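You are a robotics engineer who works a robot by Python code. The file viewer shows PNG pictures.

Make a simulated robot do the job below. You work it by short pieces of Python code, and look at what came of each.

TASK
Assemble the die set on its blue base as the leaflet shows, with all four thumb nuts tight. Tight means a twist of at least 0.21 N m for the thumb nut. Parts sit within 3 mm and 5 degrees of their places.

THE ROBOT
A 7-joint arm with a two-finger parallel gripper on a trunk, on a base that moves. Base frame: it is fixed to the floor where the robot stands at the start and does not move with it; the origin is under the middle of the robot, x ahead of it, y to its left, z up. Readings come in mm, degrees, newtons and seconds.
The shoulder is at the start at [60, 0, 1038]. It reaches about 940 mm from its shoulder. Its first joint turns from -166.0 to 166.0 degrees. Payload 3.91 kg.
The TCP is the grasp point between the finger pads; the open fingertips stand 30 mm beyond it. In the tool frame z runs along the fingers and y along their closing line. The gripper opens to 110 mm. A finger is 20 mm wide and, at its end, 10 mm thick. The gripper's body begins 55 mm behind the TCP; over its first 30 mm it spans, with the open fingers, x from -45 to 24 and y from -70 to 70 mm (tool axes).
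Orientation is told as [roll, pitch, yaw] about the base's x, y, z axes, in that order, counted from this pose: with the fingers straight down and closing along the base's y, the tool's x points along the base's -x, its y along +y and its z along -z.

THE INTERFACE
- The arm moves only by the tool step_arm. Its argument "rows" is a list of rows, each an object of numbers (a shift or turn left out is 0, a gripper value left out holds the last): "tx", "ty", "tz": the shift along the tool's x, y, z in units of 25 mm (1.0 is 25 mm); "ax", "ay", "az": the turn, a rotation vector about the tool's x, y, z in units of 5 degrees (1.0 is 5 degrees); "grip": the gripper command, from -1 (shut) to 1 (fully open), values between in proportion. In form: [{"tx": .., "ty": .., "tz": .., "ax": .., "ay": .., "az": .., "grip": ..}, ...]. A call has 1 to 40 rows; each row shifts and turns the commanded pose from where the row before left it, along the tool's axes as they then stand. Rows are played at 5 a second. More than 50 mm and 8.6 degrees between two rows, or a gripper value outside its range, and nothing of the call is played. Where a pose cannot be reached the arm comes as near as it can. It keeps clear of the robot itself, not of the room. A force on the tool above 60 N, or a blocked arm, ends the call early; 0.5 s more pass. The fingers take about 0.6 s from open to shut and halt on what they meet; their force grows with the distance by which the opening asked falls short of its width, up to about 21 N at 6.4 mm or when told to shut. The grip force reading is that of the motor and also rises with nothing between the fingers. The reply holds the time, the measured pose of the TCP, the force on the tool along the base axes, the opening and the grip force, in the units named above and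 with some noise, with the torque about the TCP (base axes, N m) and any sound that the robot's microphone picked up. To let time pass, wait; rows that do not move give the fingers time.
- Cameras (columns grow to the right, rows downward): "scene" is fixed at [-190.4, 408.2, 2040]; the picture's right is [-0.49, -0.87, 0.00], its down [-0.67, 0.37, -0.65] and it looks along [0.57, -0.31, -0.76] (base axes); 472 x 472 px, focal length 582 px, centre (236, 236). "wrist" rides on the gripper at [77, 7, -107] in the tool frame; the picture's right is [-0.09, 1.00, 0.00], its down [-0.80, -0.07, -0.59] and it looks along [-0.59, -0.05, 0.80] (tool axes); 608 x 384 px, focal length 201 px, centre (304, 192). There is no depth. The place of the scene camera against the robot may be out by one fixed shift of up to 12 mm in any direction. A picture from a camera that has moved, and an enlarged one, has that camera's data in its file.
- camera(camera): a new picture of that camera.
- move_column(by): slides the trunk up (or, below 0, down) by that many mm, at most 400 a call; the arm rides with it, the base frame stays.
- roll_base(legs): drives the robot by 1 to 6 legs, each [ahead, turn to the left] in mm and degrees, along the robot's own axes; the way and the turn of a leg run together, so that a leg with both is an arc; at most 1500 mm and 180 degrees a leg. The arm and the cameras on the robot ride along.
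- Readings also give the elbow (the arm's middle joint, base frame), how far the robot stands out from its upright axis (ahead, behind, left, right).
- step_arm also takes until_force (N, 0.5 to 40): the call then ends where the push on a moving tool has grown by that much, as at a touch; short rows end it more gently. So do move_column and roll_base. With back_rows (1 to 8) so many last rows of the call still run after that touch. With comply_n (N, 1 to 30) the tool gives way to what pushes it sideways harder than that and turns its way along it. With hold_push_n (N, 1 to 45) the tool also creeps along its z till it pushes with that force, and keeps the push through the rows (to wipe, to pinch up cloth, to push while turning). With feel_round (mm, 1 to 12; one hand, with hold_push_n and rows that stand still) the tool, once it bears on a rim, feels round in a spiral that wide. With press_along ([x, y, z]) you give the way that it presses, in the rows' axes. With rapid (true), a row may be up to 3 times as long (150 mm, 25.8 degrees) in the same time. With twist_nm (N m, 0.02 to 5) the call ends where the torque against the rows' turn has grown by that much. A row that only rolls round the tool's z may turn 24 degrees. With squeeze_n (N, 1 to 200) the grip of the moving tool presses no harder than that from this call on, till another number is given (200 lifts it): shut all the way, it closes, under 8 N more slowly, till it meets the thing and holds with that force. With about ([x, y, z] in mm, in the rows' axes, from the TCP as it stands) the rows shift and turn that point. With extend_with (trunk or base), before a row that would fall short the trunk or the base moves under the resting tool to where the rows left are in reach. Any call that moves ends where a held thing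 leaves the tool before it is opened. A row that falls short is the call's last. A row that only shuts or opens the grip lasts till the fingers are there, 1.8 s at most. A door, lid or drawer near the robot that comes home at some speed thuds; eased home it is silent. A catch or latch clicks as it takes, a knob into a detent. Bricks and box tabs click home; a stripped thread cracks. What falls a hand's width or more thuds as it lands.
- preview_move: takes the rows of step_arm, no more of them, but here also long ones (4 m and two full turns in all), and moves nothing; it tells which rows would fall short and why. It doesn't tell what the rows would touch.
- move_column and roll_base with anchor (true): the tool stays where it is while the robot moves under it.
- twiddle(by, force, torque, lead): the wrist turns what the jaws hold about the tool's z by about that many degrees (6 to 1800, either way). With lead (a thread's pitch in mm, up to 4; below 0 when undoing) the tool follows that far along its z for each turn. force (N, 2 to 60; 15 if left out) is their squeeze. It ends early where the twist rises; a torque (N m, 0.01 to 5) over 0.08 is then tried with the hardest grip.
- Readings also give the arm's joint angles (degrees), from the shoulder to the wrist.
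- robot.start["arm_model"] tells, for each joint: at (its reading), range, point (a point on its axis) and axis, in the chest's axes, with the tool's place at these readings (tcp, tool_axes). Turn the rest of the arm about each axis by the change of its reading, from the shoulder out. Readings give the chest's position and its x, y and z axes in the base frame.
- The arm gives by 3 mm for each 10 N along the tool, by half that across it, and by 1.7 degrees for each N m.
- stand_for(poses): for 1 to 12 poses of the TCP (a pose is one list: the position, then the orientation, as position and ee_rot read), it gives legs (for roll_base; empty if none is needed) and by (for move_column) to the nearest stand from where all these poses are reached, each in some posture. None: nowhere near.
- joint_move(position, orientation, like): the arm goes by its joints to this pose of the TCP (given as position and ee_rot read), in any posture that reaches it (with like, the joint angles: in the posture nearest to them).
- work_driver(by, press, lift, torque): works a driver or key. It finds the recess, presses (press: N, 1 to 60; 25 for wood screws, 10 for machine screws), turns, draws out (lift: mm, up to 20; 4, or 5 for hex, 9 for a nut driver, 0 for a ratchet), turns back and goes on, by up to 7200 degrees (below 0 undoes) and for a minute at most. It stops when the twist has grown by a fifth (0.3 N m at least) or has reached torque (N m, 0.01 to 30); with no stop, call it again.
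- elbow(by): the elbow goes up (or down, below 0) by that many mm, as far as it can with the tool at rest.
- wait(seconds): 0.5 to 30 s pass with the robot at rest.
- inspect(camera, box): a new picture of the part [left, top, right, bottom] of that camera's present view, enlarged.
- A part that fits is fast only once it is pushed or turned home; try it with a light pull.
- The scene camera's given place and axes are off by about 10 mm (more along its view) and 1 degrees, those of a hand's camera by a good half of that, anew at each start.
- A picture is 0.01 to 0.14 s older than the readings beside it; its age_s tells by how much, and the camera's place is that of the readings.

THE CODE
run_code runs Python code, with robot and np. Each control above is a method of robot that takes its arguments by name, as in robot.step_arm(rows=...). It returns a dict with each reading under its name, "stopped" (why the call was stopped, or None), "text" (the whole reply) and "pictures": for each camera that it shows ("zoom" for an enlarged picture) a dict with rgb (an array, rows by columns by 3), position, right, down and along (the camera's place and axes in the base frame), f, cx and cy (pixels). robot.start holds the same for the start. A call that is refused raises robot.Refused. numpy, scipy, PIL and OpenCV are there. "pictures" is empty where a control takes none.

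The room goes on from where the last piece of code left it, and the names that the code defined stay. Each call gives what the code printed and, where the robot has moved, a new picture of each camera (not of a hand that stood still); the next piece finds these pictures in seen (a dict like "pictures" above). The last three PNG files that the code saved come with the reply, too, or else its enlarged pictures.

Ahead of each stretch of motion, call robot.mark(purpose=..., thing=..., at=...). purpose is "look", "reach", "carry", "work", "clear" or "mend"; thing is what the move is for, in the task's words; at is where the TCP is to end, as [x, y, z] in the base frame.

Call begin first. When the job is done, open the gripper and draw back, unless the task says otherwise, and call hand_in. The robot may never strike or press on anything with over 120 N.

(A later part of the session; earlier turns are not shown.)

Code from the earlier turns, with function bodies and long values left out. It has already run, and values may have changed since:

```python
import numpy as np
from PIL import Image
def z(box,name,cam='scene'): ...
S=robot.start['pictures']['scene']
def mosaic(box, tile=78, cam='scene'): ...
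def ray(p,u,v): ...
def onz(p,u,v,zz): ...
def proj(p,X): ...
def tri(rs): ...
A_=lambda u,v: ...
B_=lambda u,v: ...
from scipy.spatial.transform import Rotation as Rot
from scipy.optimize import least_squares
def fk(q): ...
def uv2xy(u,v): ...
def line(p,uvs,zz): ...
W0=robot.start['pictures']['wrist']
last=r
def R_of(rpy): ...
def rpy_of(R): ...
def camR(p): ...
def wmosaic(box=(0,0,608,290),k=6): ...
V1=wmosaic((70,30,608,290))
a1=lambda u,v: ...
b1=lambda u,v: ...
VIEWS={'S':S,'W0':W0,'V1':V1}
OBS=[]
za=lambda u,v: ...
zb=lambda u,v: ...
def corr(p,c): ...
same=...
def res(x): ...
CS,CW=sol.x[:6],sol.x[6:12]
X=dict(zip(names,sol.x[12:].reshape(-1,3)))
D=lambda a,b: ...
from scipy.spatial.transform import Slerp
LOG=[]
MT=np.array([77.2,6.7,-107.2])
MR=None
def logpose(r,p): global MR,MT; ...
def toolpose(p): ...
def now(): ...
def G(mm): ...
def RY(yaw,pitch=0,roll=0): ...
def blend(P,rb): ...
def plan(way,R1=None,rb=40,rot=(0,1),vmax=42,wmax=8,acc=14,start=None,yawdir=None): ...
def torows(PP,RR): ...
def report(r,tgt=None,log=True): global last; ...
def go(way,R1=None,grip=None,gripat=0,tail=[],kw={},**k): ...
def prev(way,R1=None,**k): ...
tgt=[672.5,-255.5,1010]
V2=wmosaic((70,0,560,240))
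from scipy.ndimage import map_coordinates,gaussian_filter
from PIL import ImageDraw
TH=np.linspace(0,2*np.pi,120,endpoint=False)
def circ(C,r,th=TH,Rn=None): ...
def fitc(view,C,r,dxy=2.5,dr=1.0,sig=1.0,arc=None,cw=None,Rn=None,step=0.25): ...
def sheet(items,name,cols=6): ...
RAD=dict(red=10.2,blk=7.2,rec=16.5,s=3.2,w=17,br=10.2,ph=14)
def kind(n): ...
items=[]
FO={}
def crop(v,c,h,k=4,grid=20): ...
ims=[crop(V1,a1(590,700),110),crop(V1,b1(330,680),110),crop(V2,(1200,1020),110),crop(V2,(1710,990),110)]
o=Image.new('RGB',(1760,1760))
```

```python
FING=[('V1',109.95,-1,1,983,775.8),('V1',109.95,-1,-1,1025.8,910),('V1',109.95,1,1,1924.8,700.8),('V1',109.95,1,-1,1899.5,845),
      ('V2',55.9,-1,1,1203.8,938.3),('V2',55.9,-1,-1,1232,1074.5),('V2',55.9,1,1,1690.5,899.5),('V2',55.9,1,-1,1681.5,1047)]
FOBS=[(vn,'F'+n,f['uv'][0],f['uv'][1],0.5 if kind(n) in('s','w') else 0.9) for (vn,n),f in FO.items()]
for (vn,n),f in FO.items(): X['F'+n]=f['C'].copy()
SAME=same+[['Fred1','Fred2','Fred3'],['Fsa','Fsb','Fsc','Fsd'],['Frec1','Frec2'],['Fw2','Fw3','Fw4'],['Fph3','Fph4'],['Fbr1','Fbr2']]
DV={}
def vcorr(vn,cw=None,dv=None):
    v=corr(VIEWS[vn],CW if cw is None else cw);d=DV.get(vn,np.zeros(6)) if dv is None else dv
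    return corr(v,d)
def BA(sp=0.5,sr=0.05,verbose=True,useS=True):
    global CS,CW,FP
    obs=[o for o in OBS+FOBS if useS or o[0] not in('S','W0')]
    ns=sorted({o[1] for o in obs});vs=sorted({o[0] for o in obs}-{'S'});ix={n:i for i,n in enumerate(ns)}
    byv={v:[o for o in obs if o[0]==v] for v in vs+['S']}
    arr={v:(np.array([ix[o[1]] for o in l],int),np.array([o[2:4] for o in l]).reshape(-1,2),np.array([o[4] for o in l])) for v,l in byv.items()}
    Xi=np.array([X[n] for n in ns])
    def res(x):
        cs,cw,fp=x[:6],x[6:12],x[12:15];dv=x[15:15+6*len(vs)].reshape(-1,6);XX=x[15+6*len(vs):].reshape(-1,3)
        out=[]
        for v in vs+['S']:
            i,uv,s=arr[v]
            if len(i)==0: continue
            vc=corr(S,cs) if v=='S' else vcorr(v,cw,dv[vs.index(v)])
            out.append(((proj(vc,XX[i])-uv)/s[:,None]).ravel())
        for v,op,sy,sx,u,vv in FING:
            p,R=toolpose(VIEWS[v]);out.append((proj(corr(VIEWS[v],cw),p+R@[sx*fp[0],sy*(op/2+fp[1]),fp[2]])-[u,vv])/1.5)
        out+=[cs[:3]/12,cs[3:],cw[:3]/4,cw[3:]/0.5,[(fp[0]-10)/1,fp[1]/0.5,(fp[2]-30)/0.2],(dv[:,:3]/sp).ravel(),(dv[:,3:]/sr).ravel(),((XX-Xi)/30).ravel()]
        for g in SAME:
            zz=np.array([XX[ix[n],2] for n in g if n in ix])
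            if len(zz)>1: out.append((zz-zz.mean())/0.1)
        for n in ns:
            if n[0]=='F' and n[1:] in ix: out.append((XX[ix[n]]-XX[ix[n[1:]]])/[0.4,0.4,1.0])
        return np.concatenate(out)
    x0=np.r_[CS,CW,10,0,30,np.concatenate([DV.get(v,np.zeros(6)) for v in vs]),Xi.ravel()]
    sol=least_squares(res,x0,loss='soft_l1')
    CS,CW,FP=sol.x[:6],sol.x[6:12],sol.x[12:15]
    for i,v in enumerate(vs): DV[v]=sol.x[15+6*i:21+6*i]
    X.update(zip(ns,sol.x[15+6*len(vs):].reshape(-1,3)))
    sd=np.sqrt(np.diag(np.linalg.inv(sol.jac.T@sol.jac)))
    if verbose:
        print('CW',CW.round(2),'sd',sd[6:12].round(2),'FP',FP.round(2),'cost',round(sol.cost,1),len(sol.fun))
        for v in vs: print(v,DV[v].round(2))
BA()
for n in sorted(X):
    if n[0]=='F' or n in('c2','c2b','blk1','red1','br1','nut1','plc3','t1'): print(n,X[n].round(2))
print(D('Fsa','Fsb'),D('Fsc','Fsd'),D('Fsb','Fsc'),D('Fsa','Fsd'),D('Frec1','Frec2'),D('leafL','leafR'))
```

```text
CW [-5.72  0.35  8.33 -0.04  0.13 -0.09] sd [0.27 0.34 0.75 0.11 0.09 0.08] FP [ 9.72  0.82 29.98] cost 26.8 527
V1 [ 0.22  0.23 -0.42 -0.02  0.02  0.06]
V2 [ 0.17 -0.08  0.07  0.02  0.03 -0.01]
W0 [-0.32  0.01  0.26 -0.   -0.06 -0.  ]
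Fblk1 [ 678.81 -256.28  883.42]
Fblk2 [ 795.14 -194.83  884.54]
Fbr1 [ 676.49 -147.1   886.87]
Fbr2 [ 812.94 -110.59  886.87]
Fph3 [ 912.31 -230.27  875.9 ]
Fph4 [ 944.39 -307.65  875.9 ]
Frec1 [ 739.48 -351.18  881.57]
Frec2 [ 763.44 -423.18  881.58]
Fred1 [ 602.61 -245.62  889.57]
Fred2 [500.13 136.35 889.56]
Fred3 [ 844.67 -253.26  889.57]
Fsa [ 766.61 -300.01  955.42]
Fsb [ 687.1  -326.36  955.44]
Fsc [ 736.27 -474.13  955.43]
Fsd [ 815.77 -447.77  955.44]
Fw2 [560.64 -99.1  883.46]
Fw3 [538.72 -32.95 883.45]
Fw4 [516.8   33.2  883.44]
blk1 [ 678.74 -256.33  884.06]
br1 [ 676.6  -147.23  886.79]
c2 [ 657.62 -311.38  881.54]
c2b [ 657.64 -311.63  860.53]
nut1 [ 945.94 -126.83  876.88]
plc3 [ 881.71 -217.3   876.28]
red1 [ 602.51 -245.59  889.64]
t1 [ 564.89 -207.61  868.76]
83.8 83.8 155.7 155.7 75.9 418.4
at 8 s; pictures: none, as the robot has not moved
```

```python
TZ=860.5
def zoom(Xw,half=30):
    """one enlarged wrist picture round a world point; half = half height in base pixels"""
    p=corr(robot.camera(camera='wrist')['pictures']['wrist'],CW);u,v=proj(p,Xw)
    h=max(half,32);w_=h*608/384
    l=int(np.clip(u-w_,0,608-2*w_));t=int(np.clip(v-h,0,384-2*h))
    return robot.inspect(camera='wrist',box=[l,t,l+int(2*w_),t+int(2*h)])['pictures']['zoom']
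tgt=[678.8,-256.3,902.5]
go([[678.8,-256.3,960],tgt],RY(50),rb=25,vmax=30,acc=10)
V3=wmosaic((70,0,560,240));VIEWS['V3']=V3
Image.fromarray(V3['rgb']).resize((1960,960)).save('a.png')
```

```text
t 9.5 TCP [ 675.41 -256.35  901.15] rpy [ 0.28 -0.26 50.04] ('err', array([-3.39, -0.05, -1.35])) F [0.2, -0.3, 0.0] M [-0.02, -0.04, -0.01] open 55.8 gf 0.1 stop None
   q [26.3, 24.7, -24.6, 122.7, 17.7, 36.0, -95.5] elbow [505.2, -98.1, 1368.9] chest [260.2, -73.5, 1038.2]
    ["joints allow a turn about the tool's z of: [310.0, -150.0]"]
at 9 s; pictures: scene, wrist, a.png
```

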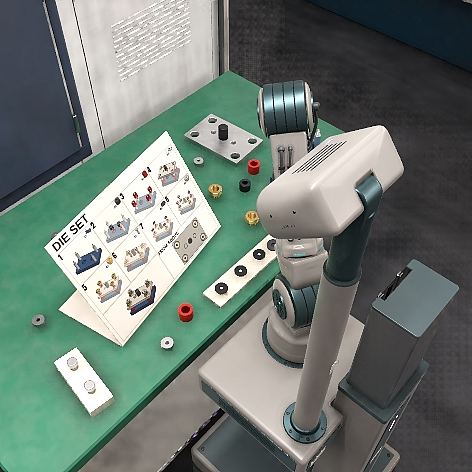

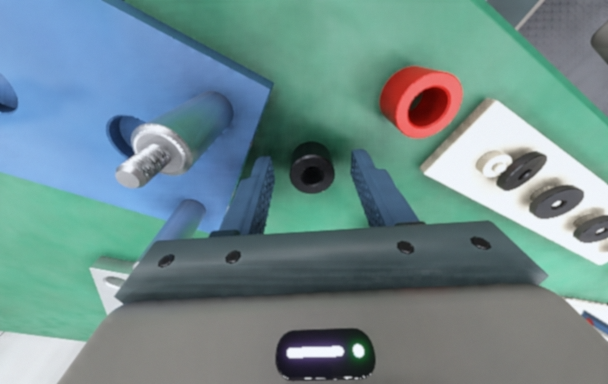

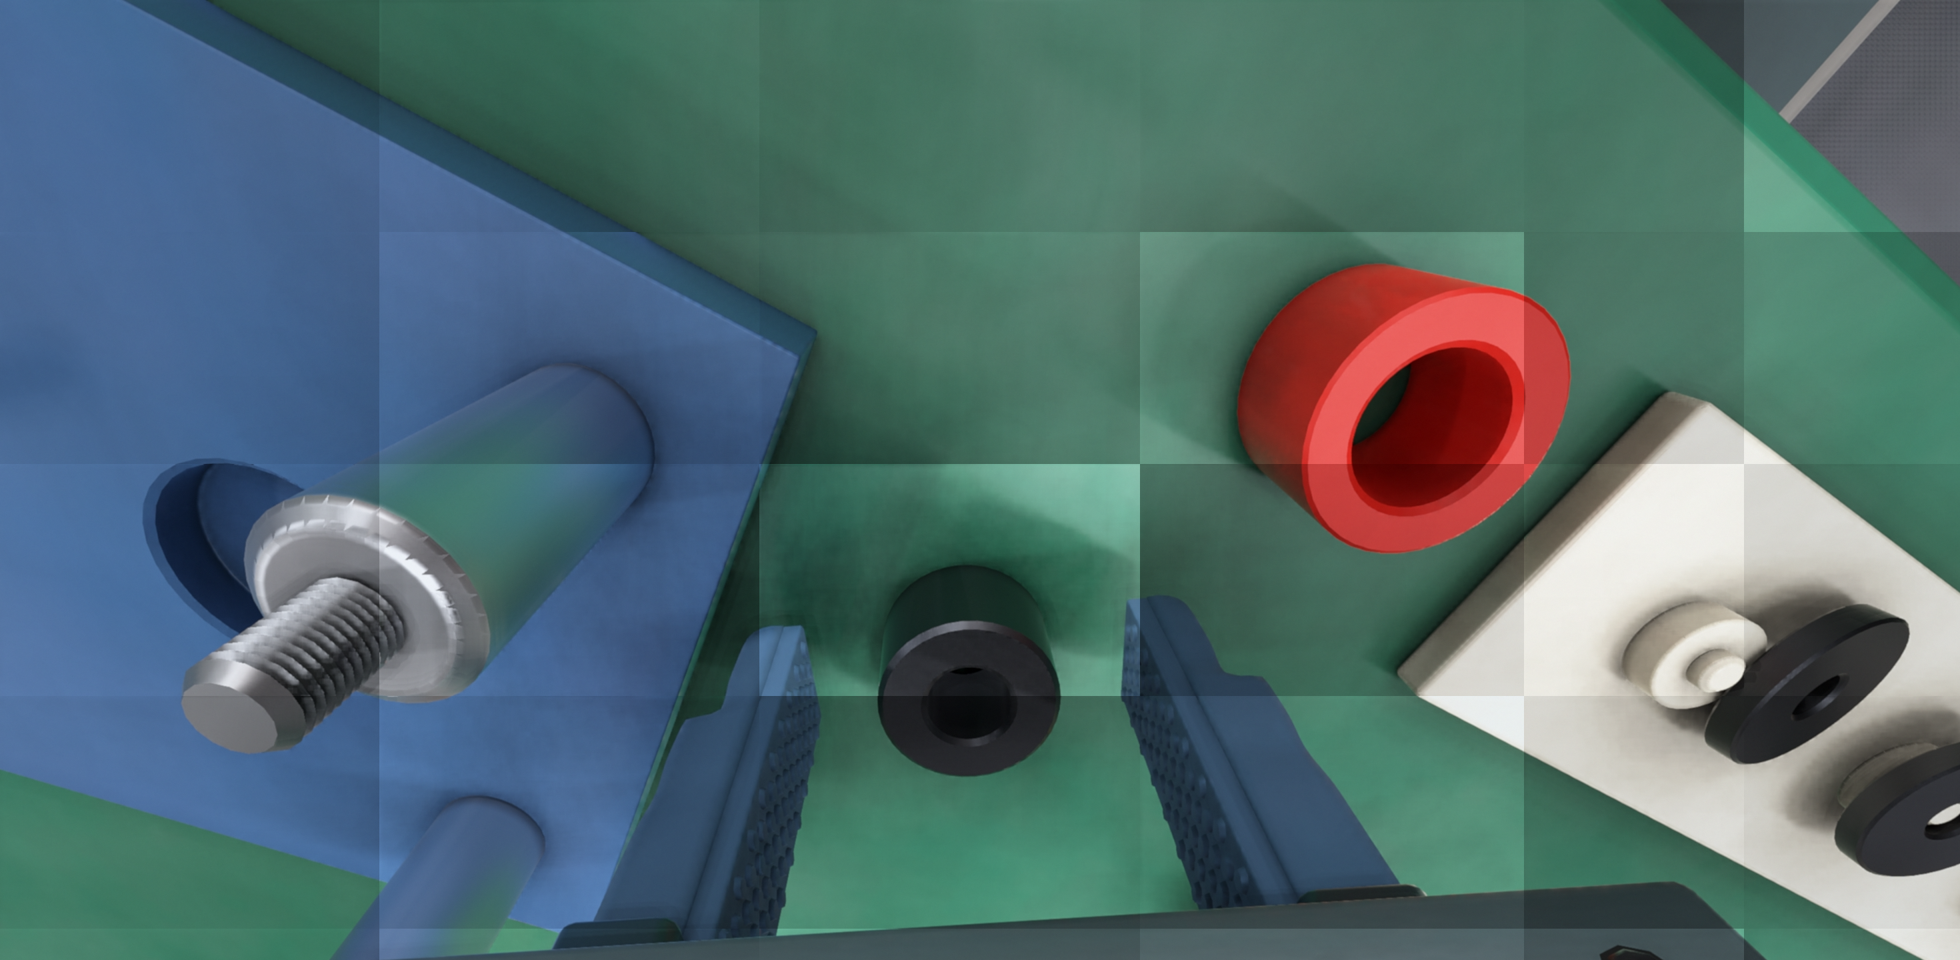

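```python
RAD.update(red=10.1,blk=7.3,rec=16.15,s=3.0,w=15.83,br=10.0,ph=12.8)
def addfits(vn,ns,dxy=1.5,dr=0.5,show='a.png',arcs={}):
    items=[]
    for n in ns:
        f=fitc(VIEWS[vn],X['F'+n],RAD[kind(n)],dxy=dxy,dr=dr,arc=arcs.get(n))
        FO[vn,n]=f;FOBS[:]=[o for o in FOBS if o[:2]!=(vn,'F'+n)]
        FOBS.append((vn,'F'+n,f['uv'][0],f['uv'][1],0.6 if kind(n) in('s','w') else 1.0))
        items.append((f"{vn} {n} r={f['r']:.2f} d={(f['C']-X['F'+n])[:2].round(2)}",f['ov']))
    sheet(items,show)
addfits('V3',['red1','blk1','sb','w2'])
FOBS[:]=[o for o in FOBS if o[1] not in('Fblk1','Fblk2')]
BA()
for n in ['Frec1','Frec2','Fsa','Fsb','Fsc','Fsd','Fred1','c2','c2b','blk1']: print(n,X[n].round(2))
its=[]
for rr,zz in [(15,884.4),(8.3,884.4)]:
    f=fitc(V3,[678.8,-256.3,zz],rr,dxy=1.5,dr=1);its.append((str(f['C'].round(2))+' %.2f'%f['r'],f['ov']))
f=fitc(V3,[678.8,-256.3,861.5],15.8,dxy=1.5,dr=.5,arc=[(-70,70)]);its.append((str(f['C'].round(2))+' %.2f'%f['r'],f['ov']))
sheet(its,'b.png')
```

```text
CW [-5.75  0.32  8.62 -0.05  0.15 -0.09] sd [0.27 0.31 0.75 0.1  0.09 0.08] FP [ 9.71  0.75 29.99] cost 31.8 519
V1 [ 0.2   0.08 -0.55  0.    0.03  0.02]
V2 [ 0.72 -0.08 -0.07  0.03  0.01 -0.07]
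V3 [-0.58  0.15  0.38 -0.04  0.    0.18]
W0 [-0.36 -0.01  0.25  0.   -0.06 -0.  ]
Frec1 [ 739.02 -350.76  881.99]
Frec2 [ 763.01 -422.6   881.99]
Fsa [ 764.77 -299.67  957.14]
Fsb [ 686.13 -325.79  957.18]
Fsc [ 734.95 -472.62  957.16]
Fsd [ 813.93 -446.34  957.16]
Fred1 [ 602.29 -245.58  890.05]
c2 [ 657.24 -311.22  881.99]
c2b [ 657.31 -311.49  860.9 ]
blk1 [ 677.92 -256.24  884.94]
at 9 s; pictures: a.png, b.png
```

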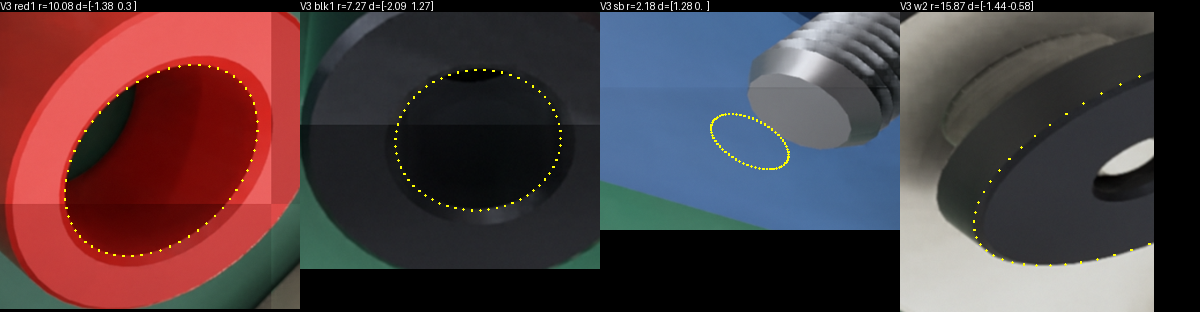

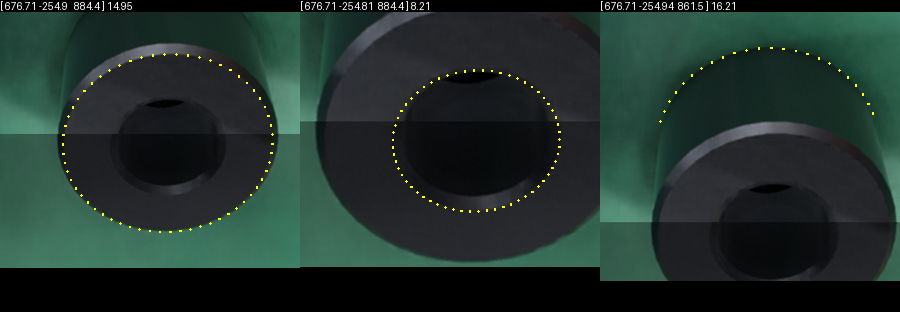

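```python
FOBS[:]=[o for o in FOBS if o[0]!='V3'];DV.pop('V3');BA(verbose=False)
addfits('V3',['red1','sb','w2'],dxy=6,dr=0.3)
BA(sp=2,sr=0.1)
for n in ['Frec1','Fsb','Fred1','c2b','blk1']: print(n,X[n].round(2))
pa=zoom(X['Fsb']);print(pa['age_s'])
r=robot.wait(seconds=0.5);report(r)
pb=zoom(X['Fsb']);print(pb['age_s'])
for p in(pa,pb):
    f=fitc(p,X['Fsb'],3.0,dxy=5,dr=.3);print(f['C'].round(2),f['r'],f['uv'].round(1),p['cx'],p['cy'],p['position'],p['along'])
```

```text
CW [-5.74  0.58  8.47  0.04  0.15 -0.16] sd [0.34 0.44 0.75 0.16 0.12 0.08] FP [ 9.72  0.8  29.99] cost 21.5 519
V1 [ 1.07  0.1  -0.84 -0.03  0.    0.03]
V2 [ 0.43 -0.2   0.32  0.01  0.09 -0.01]
V3 [-1.43  0.64 -0.37  0.01 -0.06  0.02]
W0 [-0.61 -0.32  0.66  0.01 -0.01 -0.02]
Frec1 [ 739.7  -350.91  880.35]
Fsb [ 687.28 -326.05  954.32]
Fred1 [ 602.19 -245.19  888.48]
c2b [ 657.43 -311.35  859.48]
blk1 [ 678.08 -255.83  883.6 ]
0.111
t 10.0 TCP [ 675.51 -256.18  901.35] rpy [ 0.24 -0.28 50.03]  F [-0.7, -0.6, 0.5] M [-0.01, 0.01, -0.04] open 55.8 gf 0.1 stop None
   q [26.3, 24.6, -24.6, 122.8, 17.7, 36.1, -95.5] elbow [501.3, -99.4, 1369.9] chest [260.2, -73.6, 1038.2]
    ['mean force: [-0.02, 0.09, -0.26]']
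0.122
[ 685.23 -324.98  954.32] 2.9291666666666667 [346.2 185.5] 1405.0 258.0 [ 620.8 -312.1 1008.2] [ 0.4198  0.4256 -0.8016]
[ 686.25 -325.8   954.32] 2.95 [321.3 182.7] 1405.0 258.0 [ 620.9 -312.  1008.4] [ 0.4201  0.4257 -0.8014]
at 10 s; pictures: scene, wrist, a.png
```

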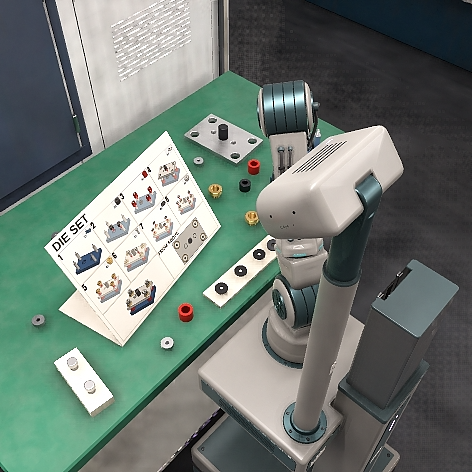

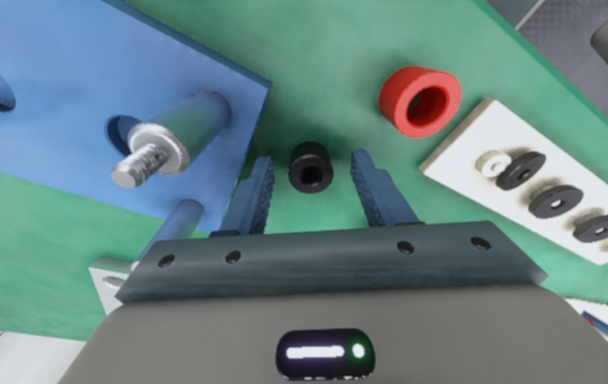

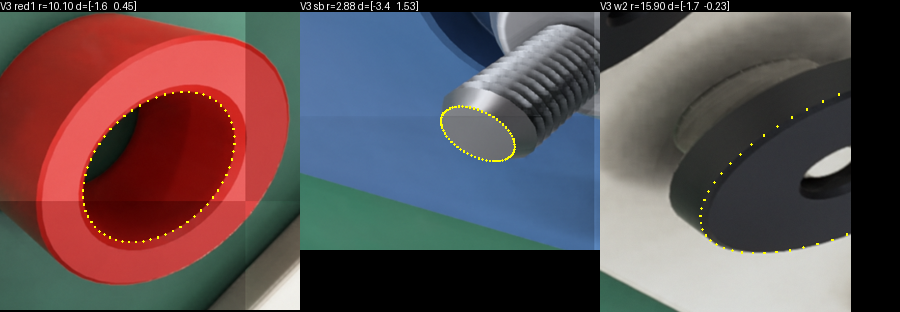

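```python
V3=wmosaic((0,0,608,240));VIEWS['V3']=V3;DV.pop('V3')
FOBS[:]=[o for o in FOBS if o[0]!='V3']
addfits('V3',['red1','sb','w2','w3'],dxy=4,dr=0.3)
SP={'W0':0.5,'V1':1.0,'V2':1.5}
import inspect as _i
def BA(verbose=True,useS=True,sp=0.3,sr=0.04):
    global CS,CW,FP
    obs=[o for o in OBS+FOBS if useS or o[0] not in('S','W0')]
    ns=sorted({o[1] for o in obs});vs=sorted({o[0] for o in obs}-{'S'});ix={n:i for i,n in enumerate(ns)}
    byv={v:[o for o in obs if o[0]==v] for v in vs+['S']}
    arr={v:(np.array([ix[o[1]] for o in l],int),np.array([o[2:4] for o in l]).reshape(-1,2),np.array([o[4] for o in l])) for v,l in byv.items()}
    Xi=np.array([X[n] for n in ns]);spv=np.array([SP.get(v,sp) for v in vs])[:,None];srv=spv*sr/sp
    TP={v:toolpose(VIEWS[v]) for v in {f[0] for f in FING}}
    def res(x):
        cs,cw,fp=x[:6],x[6:12],x[12:15];dv=x[15:15+6*len(vs)].reshape(-1,6);XX=x[15+6*len(vs):].reshape(-1,3)
        out=[]
        for v in vs+['S']:
            i,uv,s=arr[v]
            if len(i)==0: continue
            vc=corr(S,cs) if v=='S' else vcorr(v,cw,dv[vs.index(v)])
            out.append(((proj(vc,XX[i])-uv)/s[:,None]).ravel())
        vv_={v:corr(VIEWS[v],cw) for v in TP}
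        for v,op,sy,sx,u,vv in FING:
            p,R=TP[v];out.append((proj(vv_[v],p+R@[sx*fp[0],sy*(op/2+fp[1]),fp[2]])-[u,vv])/1.5)
        out+=[cs[:3]/12,cs[3:],cw[:3]/6,cw[3:]/0.5,[(fp[0]-10)/1,fp[1]/0.5,(fp[2]-30)/0.2],(dv[:,:3]/spv).ravel(),(dv[:,3:]/srv).ravel(),((XX-Xi)/50).ravel()]
        for g in SAME:
            zz=np.array([XX[ix[n],2] for n in g if n in ix])
            if len(zz)>1: out.append((zz-zz.mean())/0.1)
        for n in ns:
            if n[0]=='F' and n[1:] in ix: out.append((XX[ix[n]]-XX[ix[n[1:]]])/[0.4,0.4,1.0])
        return np.concatenate(out)
    x0=np.r_[CS,CW,10,0,30,np.concatenate([DV.get(v,np.zeros(6)) for v in vs]),Xi.ravel()]
    sol=least_squares(res,x0,loss='soft_l1')
    CS,CW,FP=sol.x[:6],sol.x[6:12],sol.x[12:15]
    for i,v in enumerate(vs): DV[v]=sol.x[15+6*i:21+6*i]
    X.update(zip(ns,sol.x[15+6*len(vs):].reshape(-1,3)))
    sd=np.sqrt(np.diag(np.linalg.inv(sol.jac.T@sol.jac)))
    if verbose:
        print('CW',CW.round(2),'sd',sd[6:12].round(2),'FP',FP.round(2),'cost',round(sol.cost,1),len(sol.fun))
        for v in vs: print(v,DV[v].round(2))
BA()
for n in ['Frec1','Frec2','Fsb','Fred1','c2','c2b','blk1']: print(n,X[n].round(2))
f=fitc(V3,[678,-256,X['c2b'][2]+24],15,dxy=2.5,dr=.5);print(f['C'],f['r'])
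p,R=now();print('button top in tool',R.T@(f['C']-p))
```

```text
CW [-5.43  0.86  8.51  0.15  0.05 -0.2 ] sd [0.27 0.35 0.75 0.12 0.09 0.08] FP [ 9.71  0.81 29.99] cost 22.2 521
V1 [ 1.16 -0.05 -0.41 -0.02  0.08  0.08]
V2 [ 0.56 -0.47  0.69  0.04  0.2   0.07]
V3 [-0.08  0.02 -0.03  0.   -0.01 -0.01]
W0 [-0.04 -0.03  0.07  0.   -0.01 -0.01]
Frec1 [ 738.96 -350.69  880.03]
Frec2 [ 763.11 -422.87  880.03]
Fsb [ 686.69 -325.73  954.17]
Fred1 [ 601.57 -245.02  888.28]
c2 [ 656.89 -310.95  880.  ]
c2b [ 656.75 -311.18  859.23]
blk1 [ 677.49 -255.69  883.18]
[ 677.90416667 -254.77083333  883.22594185] 15.125
button top in tool [-2.52597371 -1.0027028  18.13676638]
at 10 s; pictures: a.png
```

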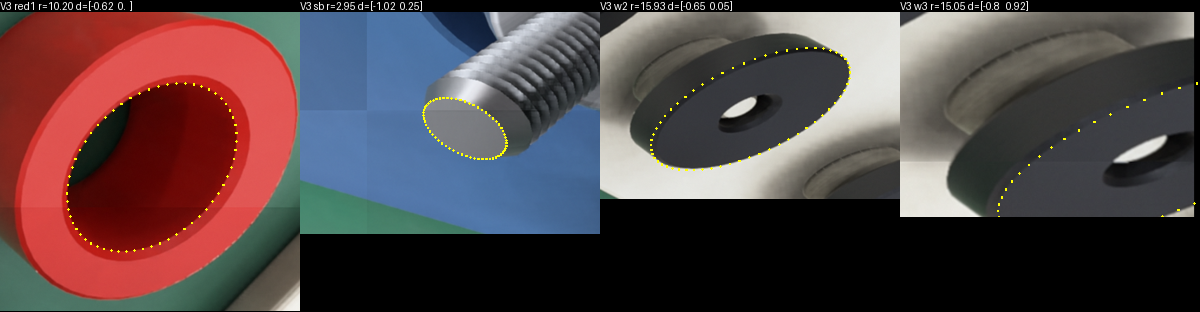

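```python
FOBS[:]=[o for o in FOBS if o[:2]!=('V3','Fw3')]
STILL=[{'tx':0.0},{'tx':0.0}]
r=robot.step_arm(rows=[dict(tx=-2.5/25,ty=-1.0/25),dict(grip=-1)]);report(r)
if 27<r['opening']<34:
    p,R=now()
    tgt=[739,-350.7,936]
    robot.mark(purpose='carry',thing='black die button',at=[739,-350.7,915])
    go([[p[0],p[1],1012],[739,-350.7,1012],tgt],RY(18.4),rb=42,rot=(0.15,0.7),tail=STILL,vmax=36,acc=12)
    V4=wmosaic((0,0,608,240));VIEWS['V4']=V4
    Image.fromarray(V4['rgb'][:,600:3000]).resize((1600,960)).save('a.png')
```

```text
t 11.1 TCP [ 679.37 -255.05  901.17] rpy [ 1.00e-02 -2.50e-01  4.99e+01]  F [0.6, -0.2, 0.4] M [0.0, 0.06, 0.02] open 31.5 gf 21.1 stop None
   q [26.0, 24.9, -24.5, 122.4, 17.7, 36.1, -95.1] elbow [506.2, -96.7, 1368.5] chest [260.3, -73.6, 1038.2]
    ["joints allow a turn about the tool's z of: [310.0, -150.0]"]
t 13.8 TCP [ 739.12 -350.12  935.91] rpy [-0.18 -0.06 18.61] ('err', array([ 0.12,  0.58, -0.09])) F [0.3, 0.4, -1.4] M [0.02, -0.03, 0.02] open 31.5 gf 21.5 stop None
   q [29.3, 34.6, -32.0, 100.7, 22.8, 51.1, -71.9] elbow [551.9, -122.7, 1331.3] chest [260.2, -73.5, 1038.1]
    ['mean force: [0.12, 0.14, -1.69]', "joints allow a turn about the tool's z of: [280.0, -170.0]"]
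at 14 s; pictures: scene, wrist, a.png
```

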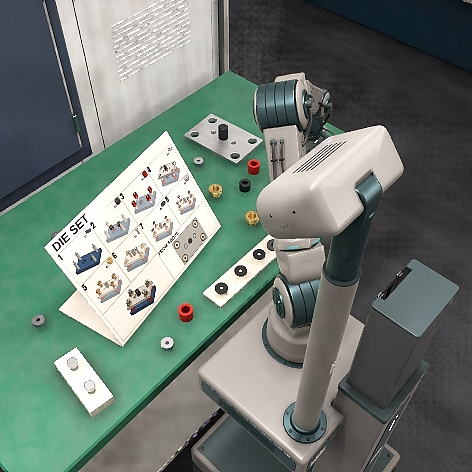

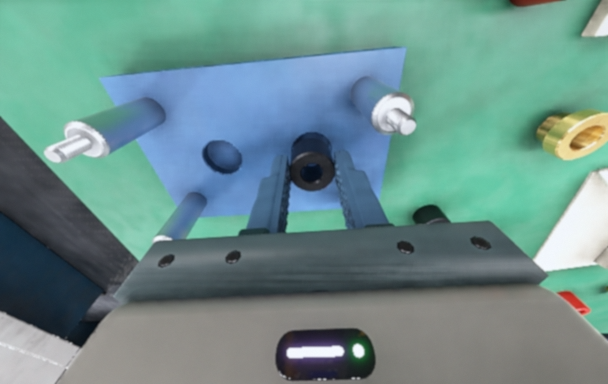

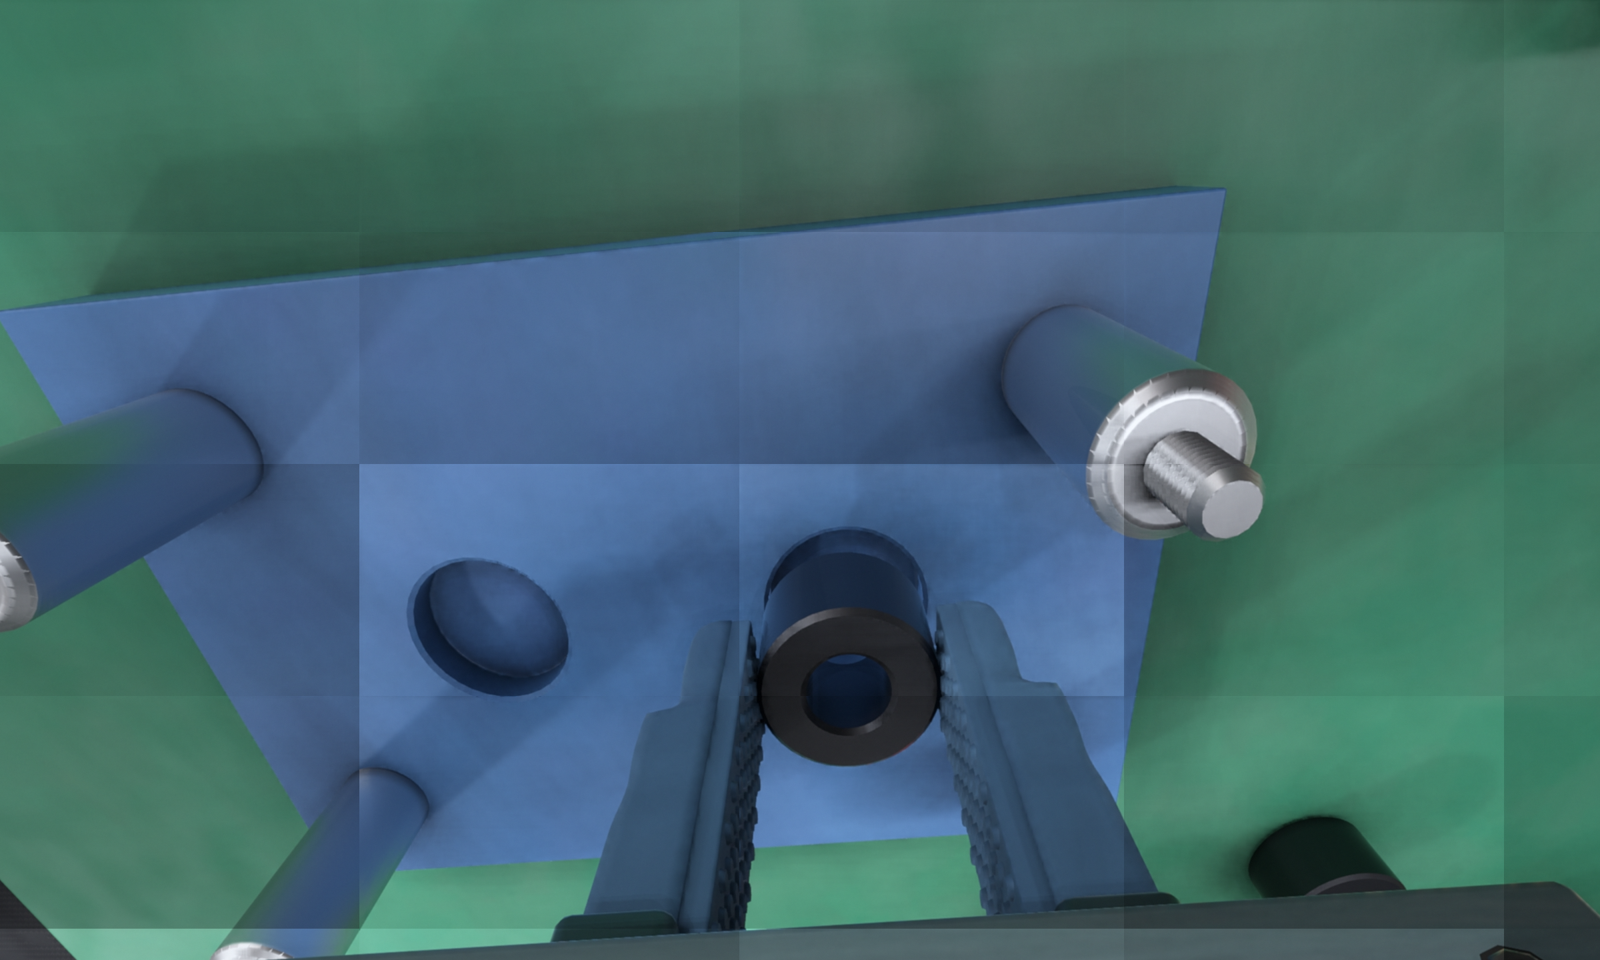

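```python
addfits('V4',['sb','sc','rec2'],dxy=2.5,dr=0.3)
BA()
for n in ['Frec1','Frec2','Fsa','Fsb','Fsc','Fsd','c2','c2b']: print(n,X[n].round(2))
p,R=now();its=[]
def ft(v,C,r,**k):
    f=fitc(v,C,r,**k);t='%s r%.2f'%(f['C'].round(2),f['r']);print(t,'tool',(R.T@(f['C']-p)).round(2));its.append((t,f['ov']));return f
ft(V4,p+R@[0,0,18],15,dxy=2.5,dr=.5)
ft(V4,p+R@[0,0,18],8.2,dxy=2.5,dr=.3)
ft(V4,p+R@[0,0,41],15.9,dxy=2.5,dr=0,arc=[(-75,75)])
ft(V4,X['Frec1']+[0,0,1],17.2,dxy=2,dr=0,arc=[(-75,75)])
ft(V4,X['Frec2']+[0,0,1],17.2,dxy=1,dr=0.4)
sheet(its,'b.png');print(p)
```

```text
CW [-5.72  0.83  8.96  0.1   0.14 -0.21] sd [0.28 0.37 0.73 0.13 0.1  0.08] FP [ 9.7   0.73 30.  ] cost 24.1 531
V1 [ 1.38  0.08 -0.5  -0.03  0.07  0.05]
V2 [ 0.88 -0.06  0.57 -0.01  0.16  0.02]
V3 [ 0.03  0.75 -0.07 -0.   -0.   -0.01]
V4 [-0.25 -0.35  0.1   0.   -0.01  0.  ]
W0 [-0.07  0.    0.09 -0.   -0.02 -0.01]
Frec1 [ 739.46 -349.85  880.42]
Frec2 [ 763.61 -421.87  880.43]
Fsa [ 766.51 -298.49  954.45]
Fsb [ 687.12 -325.08  954.46]
Fsc [ 736.78 -472.96  954.47]
Fsd [ 816.07 -446.23  954.46]
c2 [ 657.44 -310.27  880.42]
c2b [ 657.36 -310.51  859.54]
[ 739.41 -350.01  917.91] r15.10 tool [-0.29  0.07 18.  ]
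[ 739.28 -350.04  917.91] r8.38 tool [-0.16  0.08 18.  ]
[ 738.65 -350.48  894.91] r15.90 tool [ 0.6  -0.06 41.  ]
[ 739.81 -349.42  881.42] r17.20 tool [-0.83  0.61 54.48]
[ 763.79 -422.11  881.43] r16.78 tool [ -0.35 -75.93  54.71]
[ 739.12181649 -350.11963748  935.90595241]
at 14 s; pictures: a.png, b.png
```

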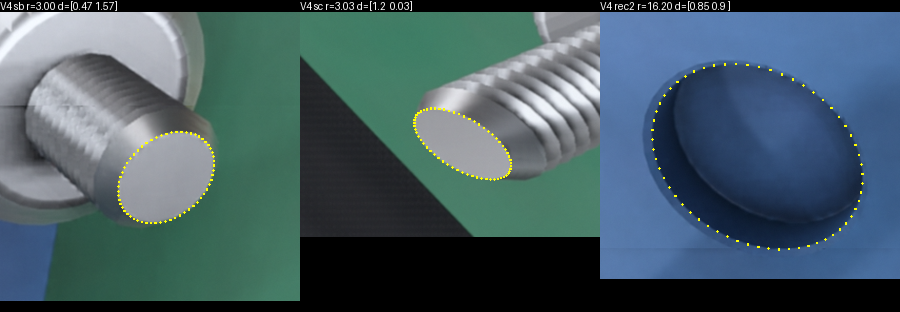

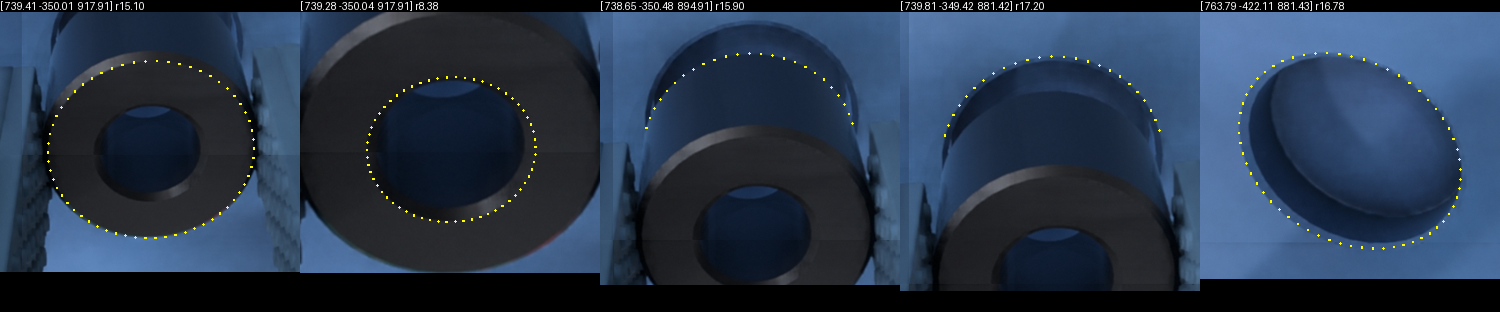

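```python
def lower(dxy,steps,force=6,R1=None,**kw):
    """dxy: world correction made in the first row; steps: descents in mm"""
    p,R=now();PP=[p];RR=[R]
    for i,s in enumerate(steps):
        PP.append(PP[-1]+np.r_[np.array(dxy[:2]) if i==0 else [0,0],-s]);RR.append(R if R1 is None else R1)
    r=robot.step_arm(rows=torows(np.array(PP),np.array(RR)),until_force=force,**kw)
    return report(r,log=False)
lower([0.5,0.6],[5,5,3,2.5,2,2,2,2,1.5],force=6)
pz=zoom(X['Frec1'],45);Image.fromarray(pz['rgb']).save('a.png')
```

```text
t 16.3 TCP [ 740.55 -349.33  914.53] rpy [-0.14 -0.15 18.67]  F [-0.3, 0.5, 0.2] M [0.01, -0.02, -0.01] open 31.5 gf 21.1 stop stopped in row 9: the force on the tool changed by as much as was asked; the commanded pose now lies on the row's line, as far along as the tool got
   q [30.1, 36.5, -30.6, 101.5, 23.9, 48.5, -72.7] elbow [560.0, -124.0, 1324.4] chest [260.2, -73.6, 1038.0]
    ["joints allow a turn about the tool's z of: [270.0, -170.0]", "stopped in row 9: the force on the tool changed by as much as was asked; the commanded pose now lies on the row's line, as far along as the tool got"]
at 16 s; pictures: scene, wrist, a.png
```

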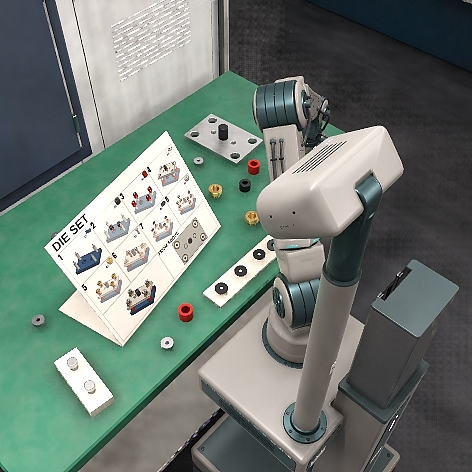

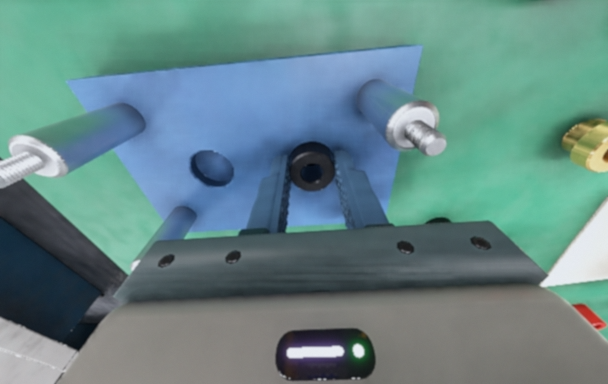

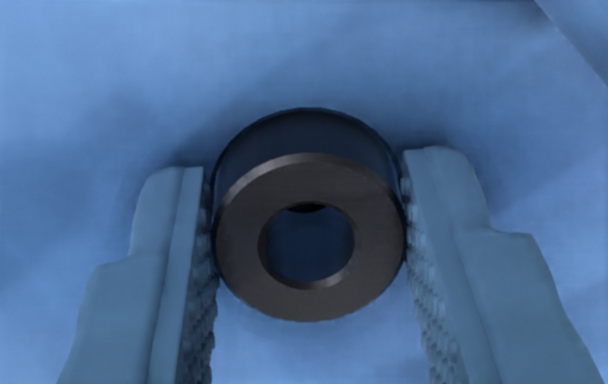

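```python
def release(mm,thing,at):
    robot.mark(purpose='clear',thing=thing,at=[float(a) for a in at])
    r=robot.step_arm(rows=[dict(grip=G(mm))]);return r
p,R=now()
r=release(52,'black die button',p);print(r['opening'],r['wrist_force'],r['t'])
robot.mark(purpose='reach',thing='black die button',at=[795,-194,901])
go([[p[0],p[1],1015],[795,-194,1015]],RY(18.4),rb=50,tail=STILL)
V5=wmosaic((0,0,608,300));VIEWS['V5']=V5
Image.fromarray(V5['rgb']).resize((1824,900)).save('a.png')
```

```text
52.6 [0.1, 0.3, 0.4] 16.9
t 19.2 TCP [ 794.85 -193.76 1015.58] rpy [ 0.    0.12 18.57] ('err', array([-0.15,  0.24,  0.58])) F [0.1, -0.4, 0.5] M [0.04, -0.02, 0.01] open 52.6 gf 0.1 stop None
   q [8.6, 25.7, -33.1, 99.6, 16.0, 59.5, -48.1] elbow [513.6, -40.3, 1366.4] chest [260.2, -73.4, 1038.4]
    ['mean force: [0.46, -0.08, -0.52]', "joints allow a turn about the tool's z of: [260.0, -140.0]"]
at 19 s; pictures: scene, wrist, a.png
```

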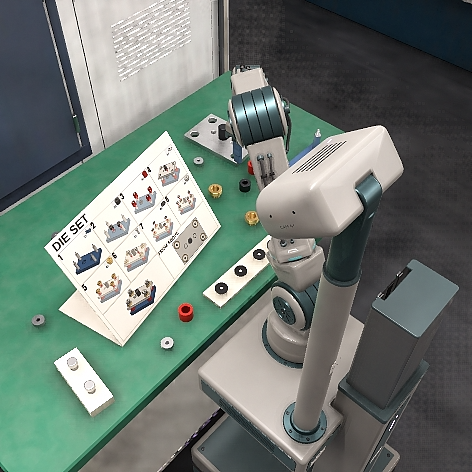

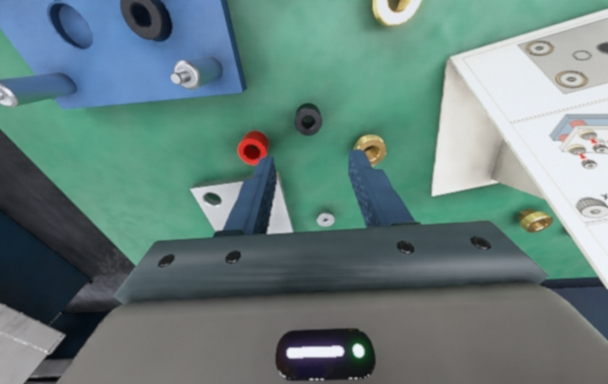

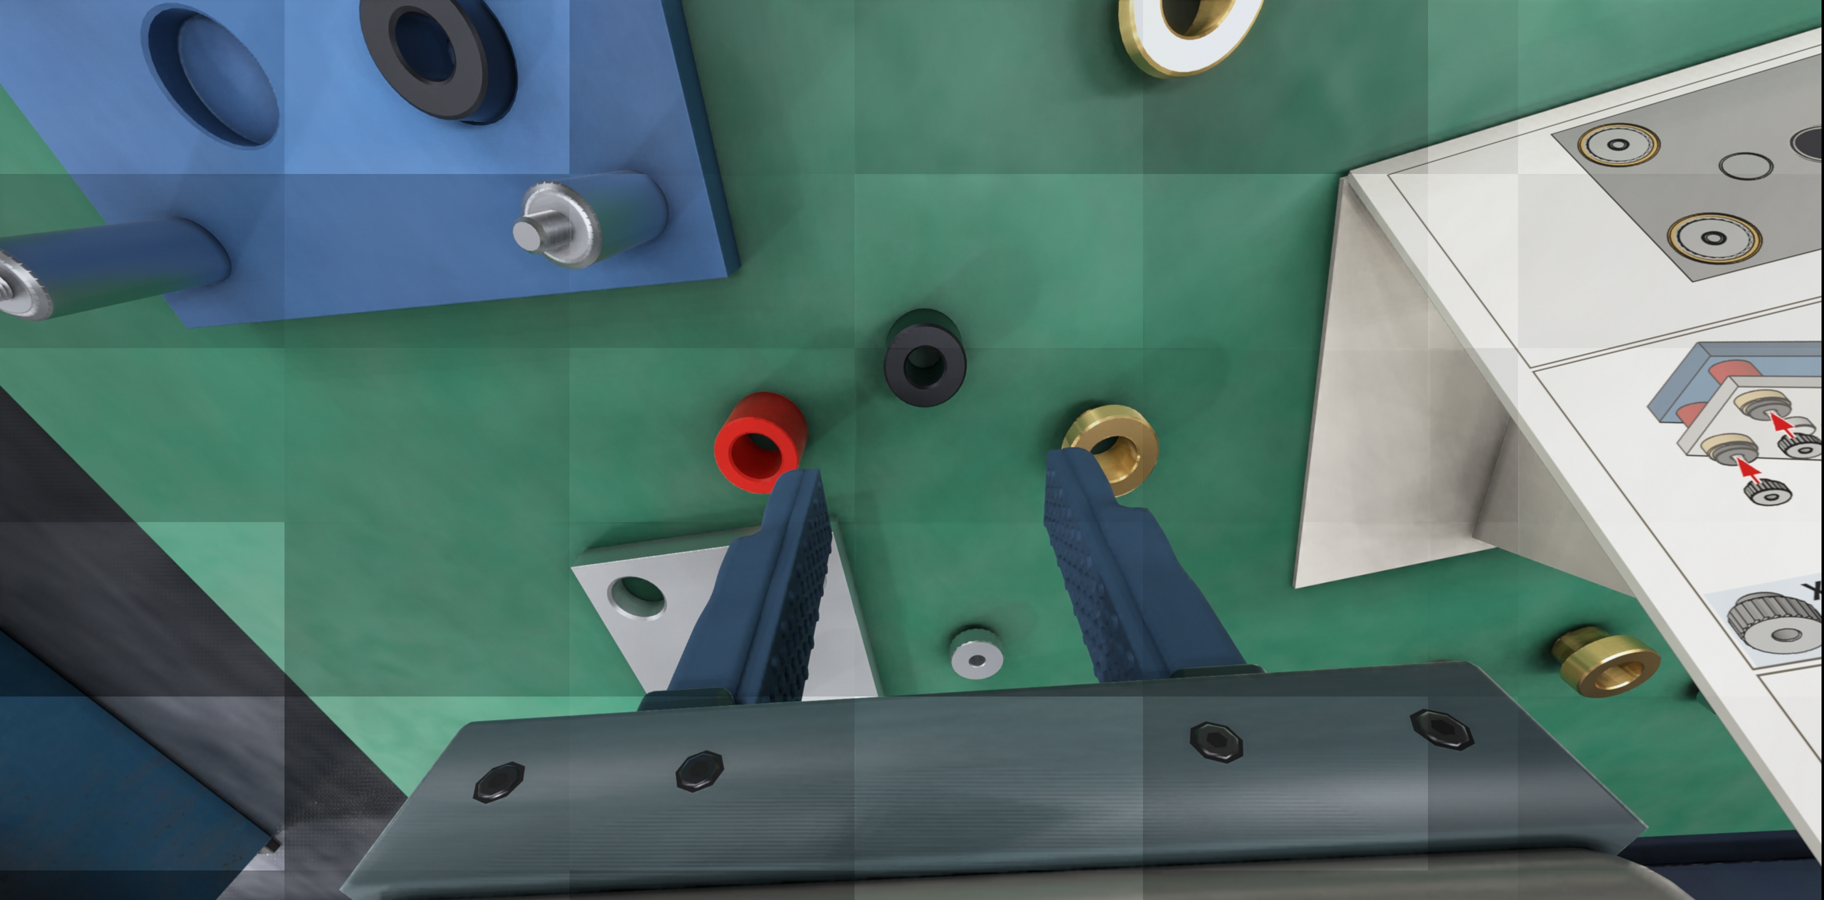

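```python
addfits('V5',['sa','rec2','red3','ph4','br2'],dxy=2.5,dr=0.3)
OBS+=[('V5','nut1',977*2,660*2,2.),('V5','leafR',1349*2,173*2,3.),('V5','c1',727*2,276*2,2.),('V5','plc4',572*2,567*2,2.)]
BA()
TZ=X['c2b'][2];print('TZ',TZ)
vc=vcorr('V5')
print('brass3',onz(vc,1617*2,675*2,TZ+25.5),'shadow',onz(vc,1700*2,690*2,TZ),'foot',onz(vc,1295*2,587*2,TZ+2),onz(vc,1500*2,548*2,TZ+2),'rib',onz(vc,1474*2,538*2,TZ+2))
print(X['leafL'],X['leafR'],X['nut1'],X['Fred3'],X['Fbr2'])
p,R=now();its=[]
f=ft(V5,[795,-194,TZ+24],15.1,dxy=3,dr=.3);sheet(its,'b.png')
B2=f['C']
```

```text
CW [-5.68  0.73  8.77  0.02  0.15 -0.14] sd [0.26 0.33 0.72 0.11 0.09 0.07] FP [ 9.72  0.81 30.  ] cost 29.0 555
V1 [ 0.98  0.01 -0.53 -0.03  0.07  0.05]
V2 [0.71 0.14 0.32 0.03 0.12 0.01]
V3 [-0.16  0.99 -0.28  0.   -0.01 -0.02]
V4 [-0.46 -0.21 -0.06  0.   -0.01 -0.  ]
V5 [ 0.57 -0.14  0.35 -0.    0.02  0.03]
W0 [-0.09 -0.05  0.12  0.01 -0.02 -0.02]
TZ 860.2205052294455
brass3 [866.22695848 211.98098467 885.72050523] shadow [880.2922653  321.05594473 860.22050523] foot [867.10883263  28.3194821  862.22050523] [820.7449335  114.66013406 862.22050523] rib [818.77296477  97.1407925  862.22050523]
[495.38179883 298.94731091 865.61675116] [701.2290874  -65.48286888 865.61017792] [ 944.88062067 -125.4014222   876.69149383] [ 844.46143202 -251.81748253  889.17761405] [ 812.10761249 -109.16455535  886.93329809]
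[ 795.53 -193.85  884.22] r15.27 tool [ -0.89  -0.31 131.36]
at 19 s; pictures: a.png, b.png
```

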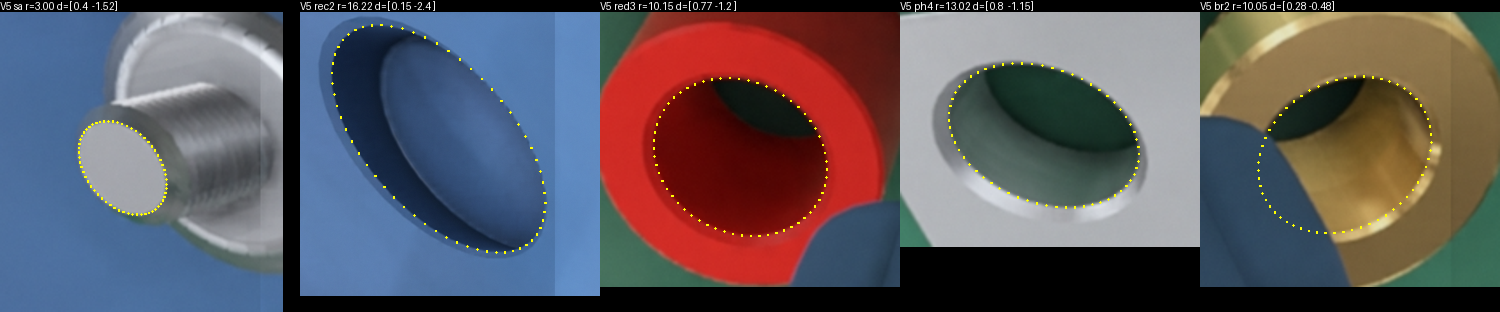

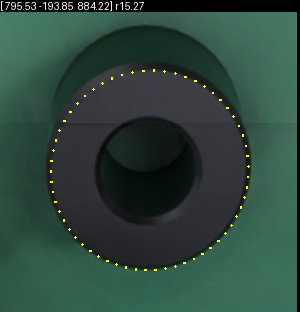

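```python
def pick(C,zt,R1,**k):
    p,R=now()
    k.setdefault('vmax',32);k.setdefault('acc',11)
    return go([[C[0],C[1],zt+0.45*(p[2]-zt)],[C[0],C[1],zt]],R1,rb=25,tail=[dict(tx=0.),dict(grip=-1)],**k)
pick(B2,902.2,RY(18.4))
if 27<last['opening']<34:
    p,R=now();c=X['Frec2']
    robot.mark(purpose='carry',thing='black die button',at=[763.5,-422,915])
    go([[p[0],p[1],1015],[c[0],c[1],1015],[c[0],c[1],934]],RY(18.4),rb=48,tail=STILL,vmax=40,acc=12)
    V6=wmosaic((0,0,608,240));VIEWS['V6']=V6
    p,R=now();its=[]
    ft(V6,p+R@[0,0,18],15.1,dxy=3,dr=.3)
    ft(V6,p+R@[0,0,41],16,dxy=3,dr=0,arc=[(-75,75)])
    ft(V6,X['Frec2']+[0,0,1],17.2,dxy=2.5,dr=0,arc=[(-75,75)])
    for n in('Fsb','Fsc'):
        f=ft(V6,X[n],3,dxy=2.5,dr=.2);print(n,(f['C']-X[n]).round(2))
    sheet(its,'b.png')
```

```text
t 21.5 TCP [ 795.93 -192.9   903.69] rpy [ 0.05  0.13 18.02] ('err', array([0.41, 0.95, 1.49])) F [-0.1, 0.4, 1.0] M [0.03, 0.02, 0.03] open 31.2 gf 21.4 stop None
   q [12.8, 35.0, -27.6, 105.4, 22.1, 45.3, -52.3] elbow [563.0, -51.8, 1331.5] chest [260.1, -73.5, 1038.5]
    ['mean force: [-0.07, -0.02, 0.45]', "joints allow a turn about the tool's z of: [260.0, -190.0]"]
t 24.6 TCP [ 764.81 -422.06  931.05] rpy [-0.1  -0.2  18.47] ('err', array([ 1.59, -0.29, -2.95])) F [0.1, -0.2, -0.7] M [0.01, 0.01, 0.01] open 31.2 gf 20.3 stop None
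   q [37.6, 42.7, -30.3, 86.0, 24.1, 57.7, -74.9] elbow [575.0, -168.5, 1295.2] chest [260.3, -73.7, 1037.9]
    ['mean force: [0.22, -0.42, -1.53]', "joints allow a turn about the tool's z of: [270.0, -150.0]"]
[ 763.78 -422.35  913.05] r14.97 tool [ 1.13  0.08 18.  ]
[ 763.64 -422.76  890.05] r16.00 tool [ 1.47 -0.22 41.  ]
[ 763.93 -422.87  882.53] r17.20 tool [ 1.25 -0.41 48.51]
[ 689.9  -326.41  954.9 ] r2.59 tool [ 40.66 114.42 -24.19]
Fsb [ 2.77 -1.16  0.  ]
[ 735.84 -472.94  954.91] r2.90 tool [ 43.5  -39.12 -23.95]
Fsc [-0.7   0.02  0.  ]
at 25 s; pictures: scene, wrist, b.png
```

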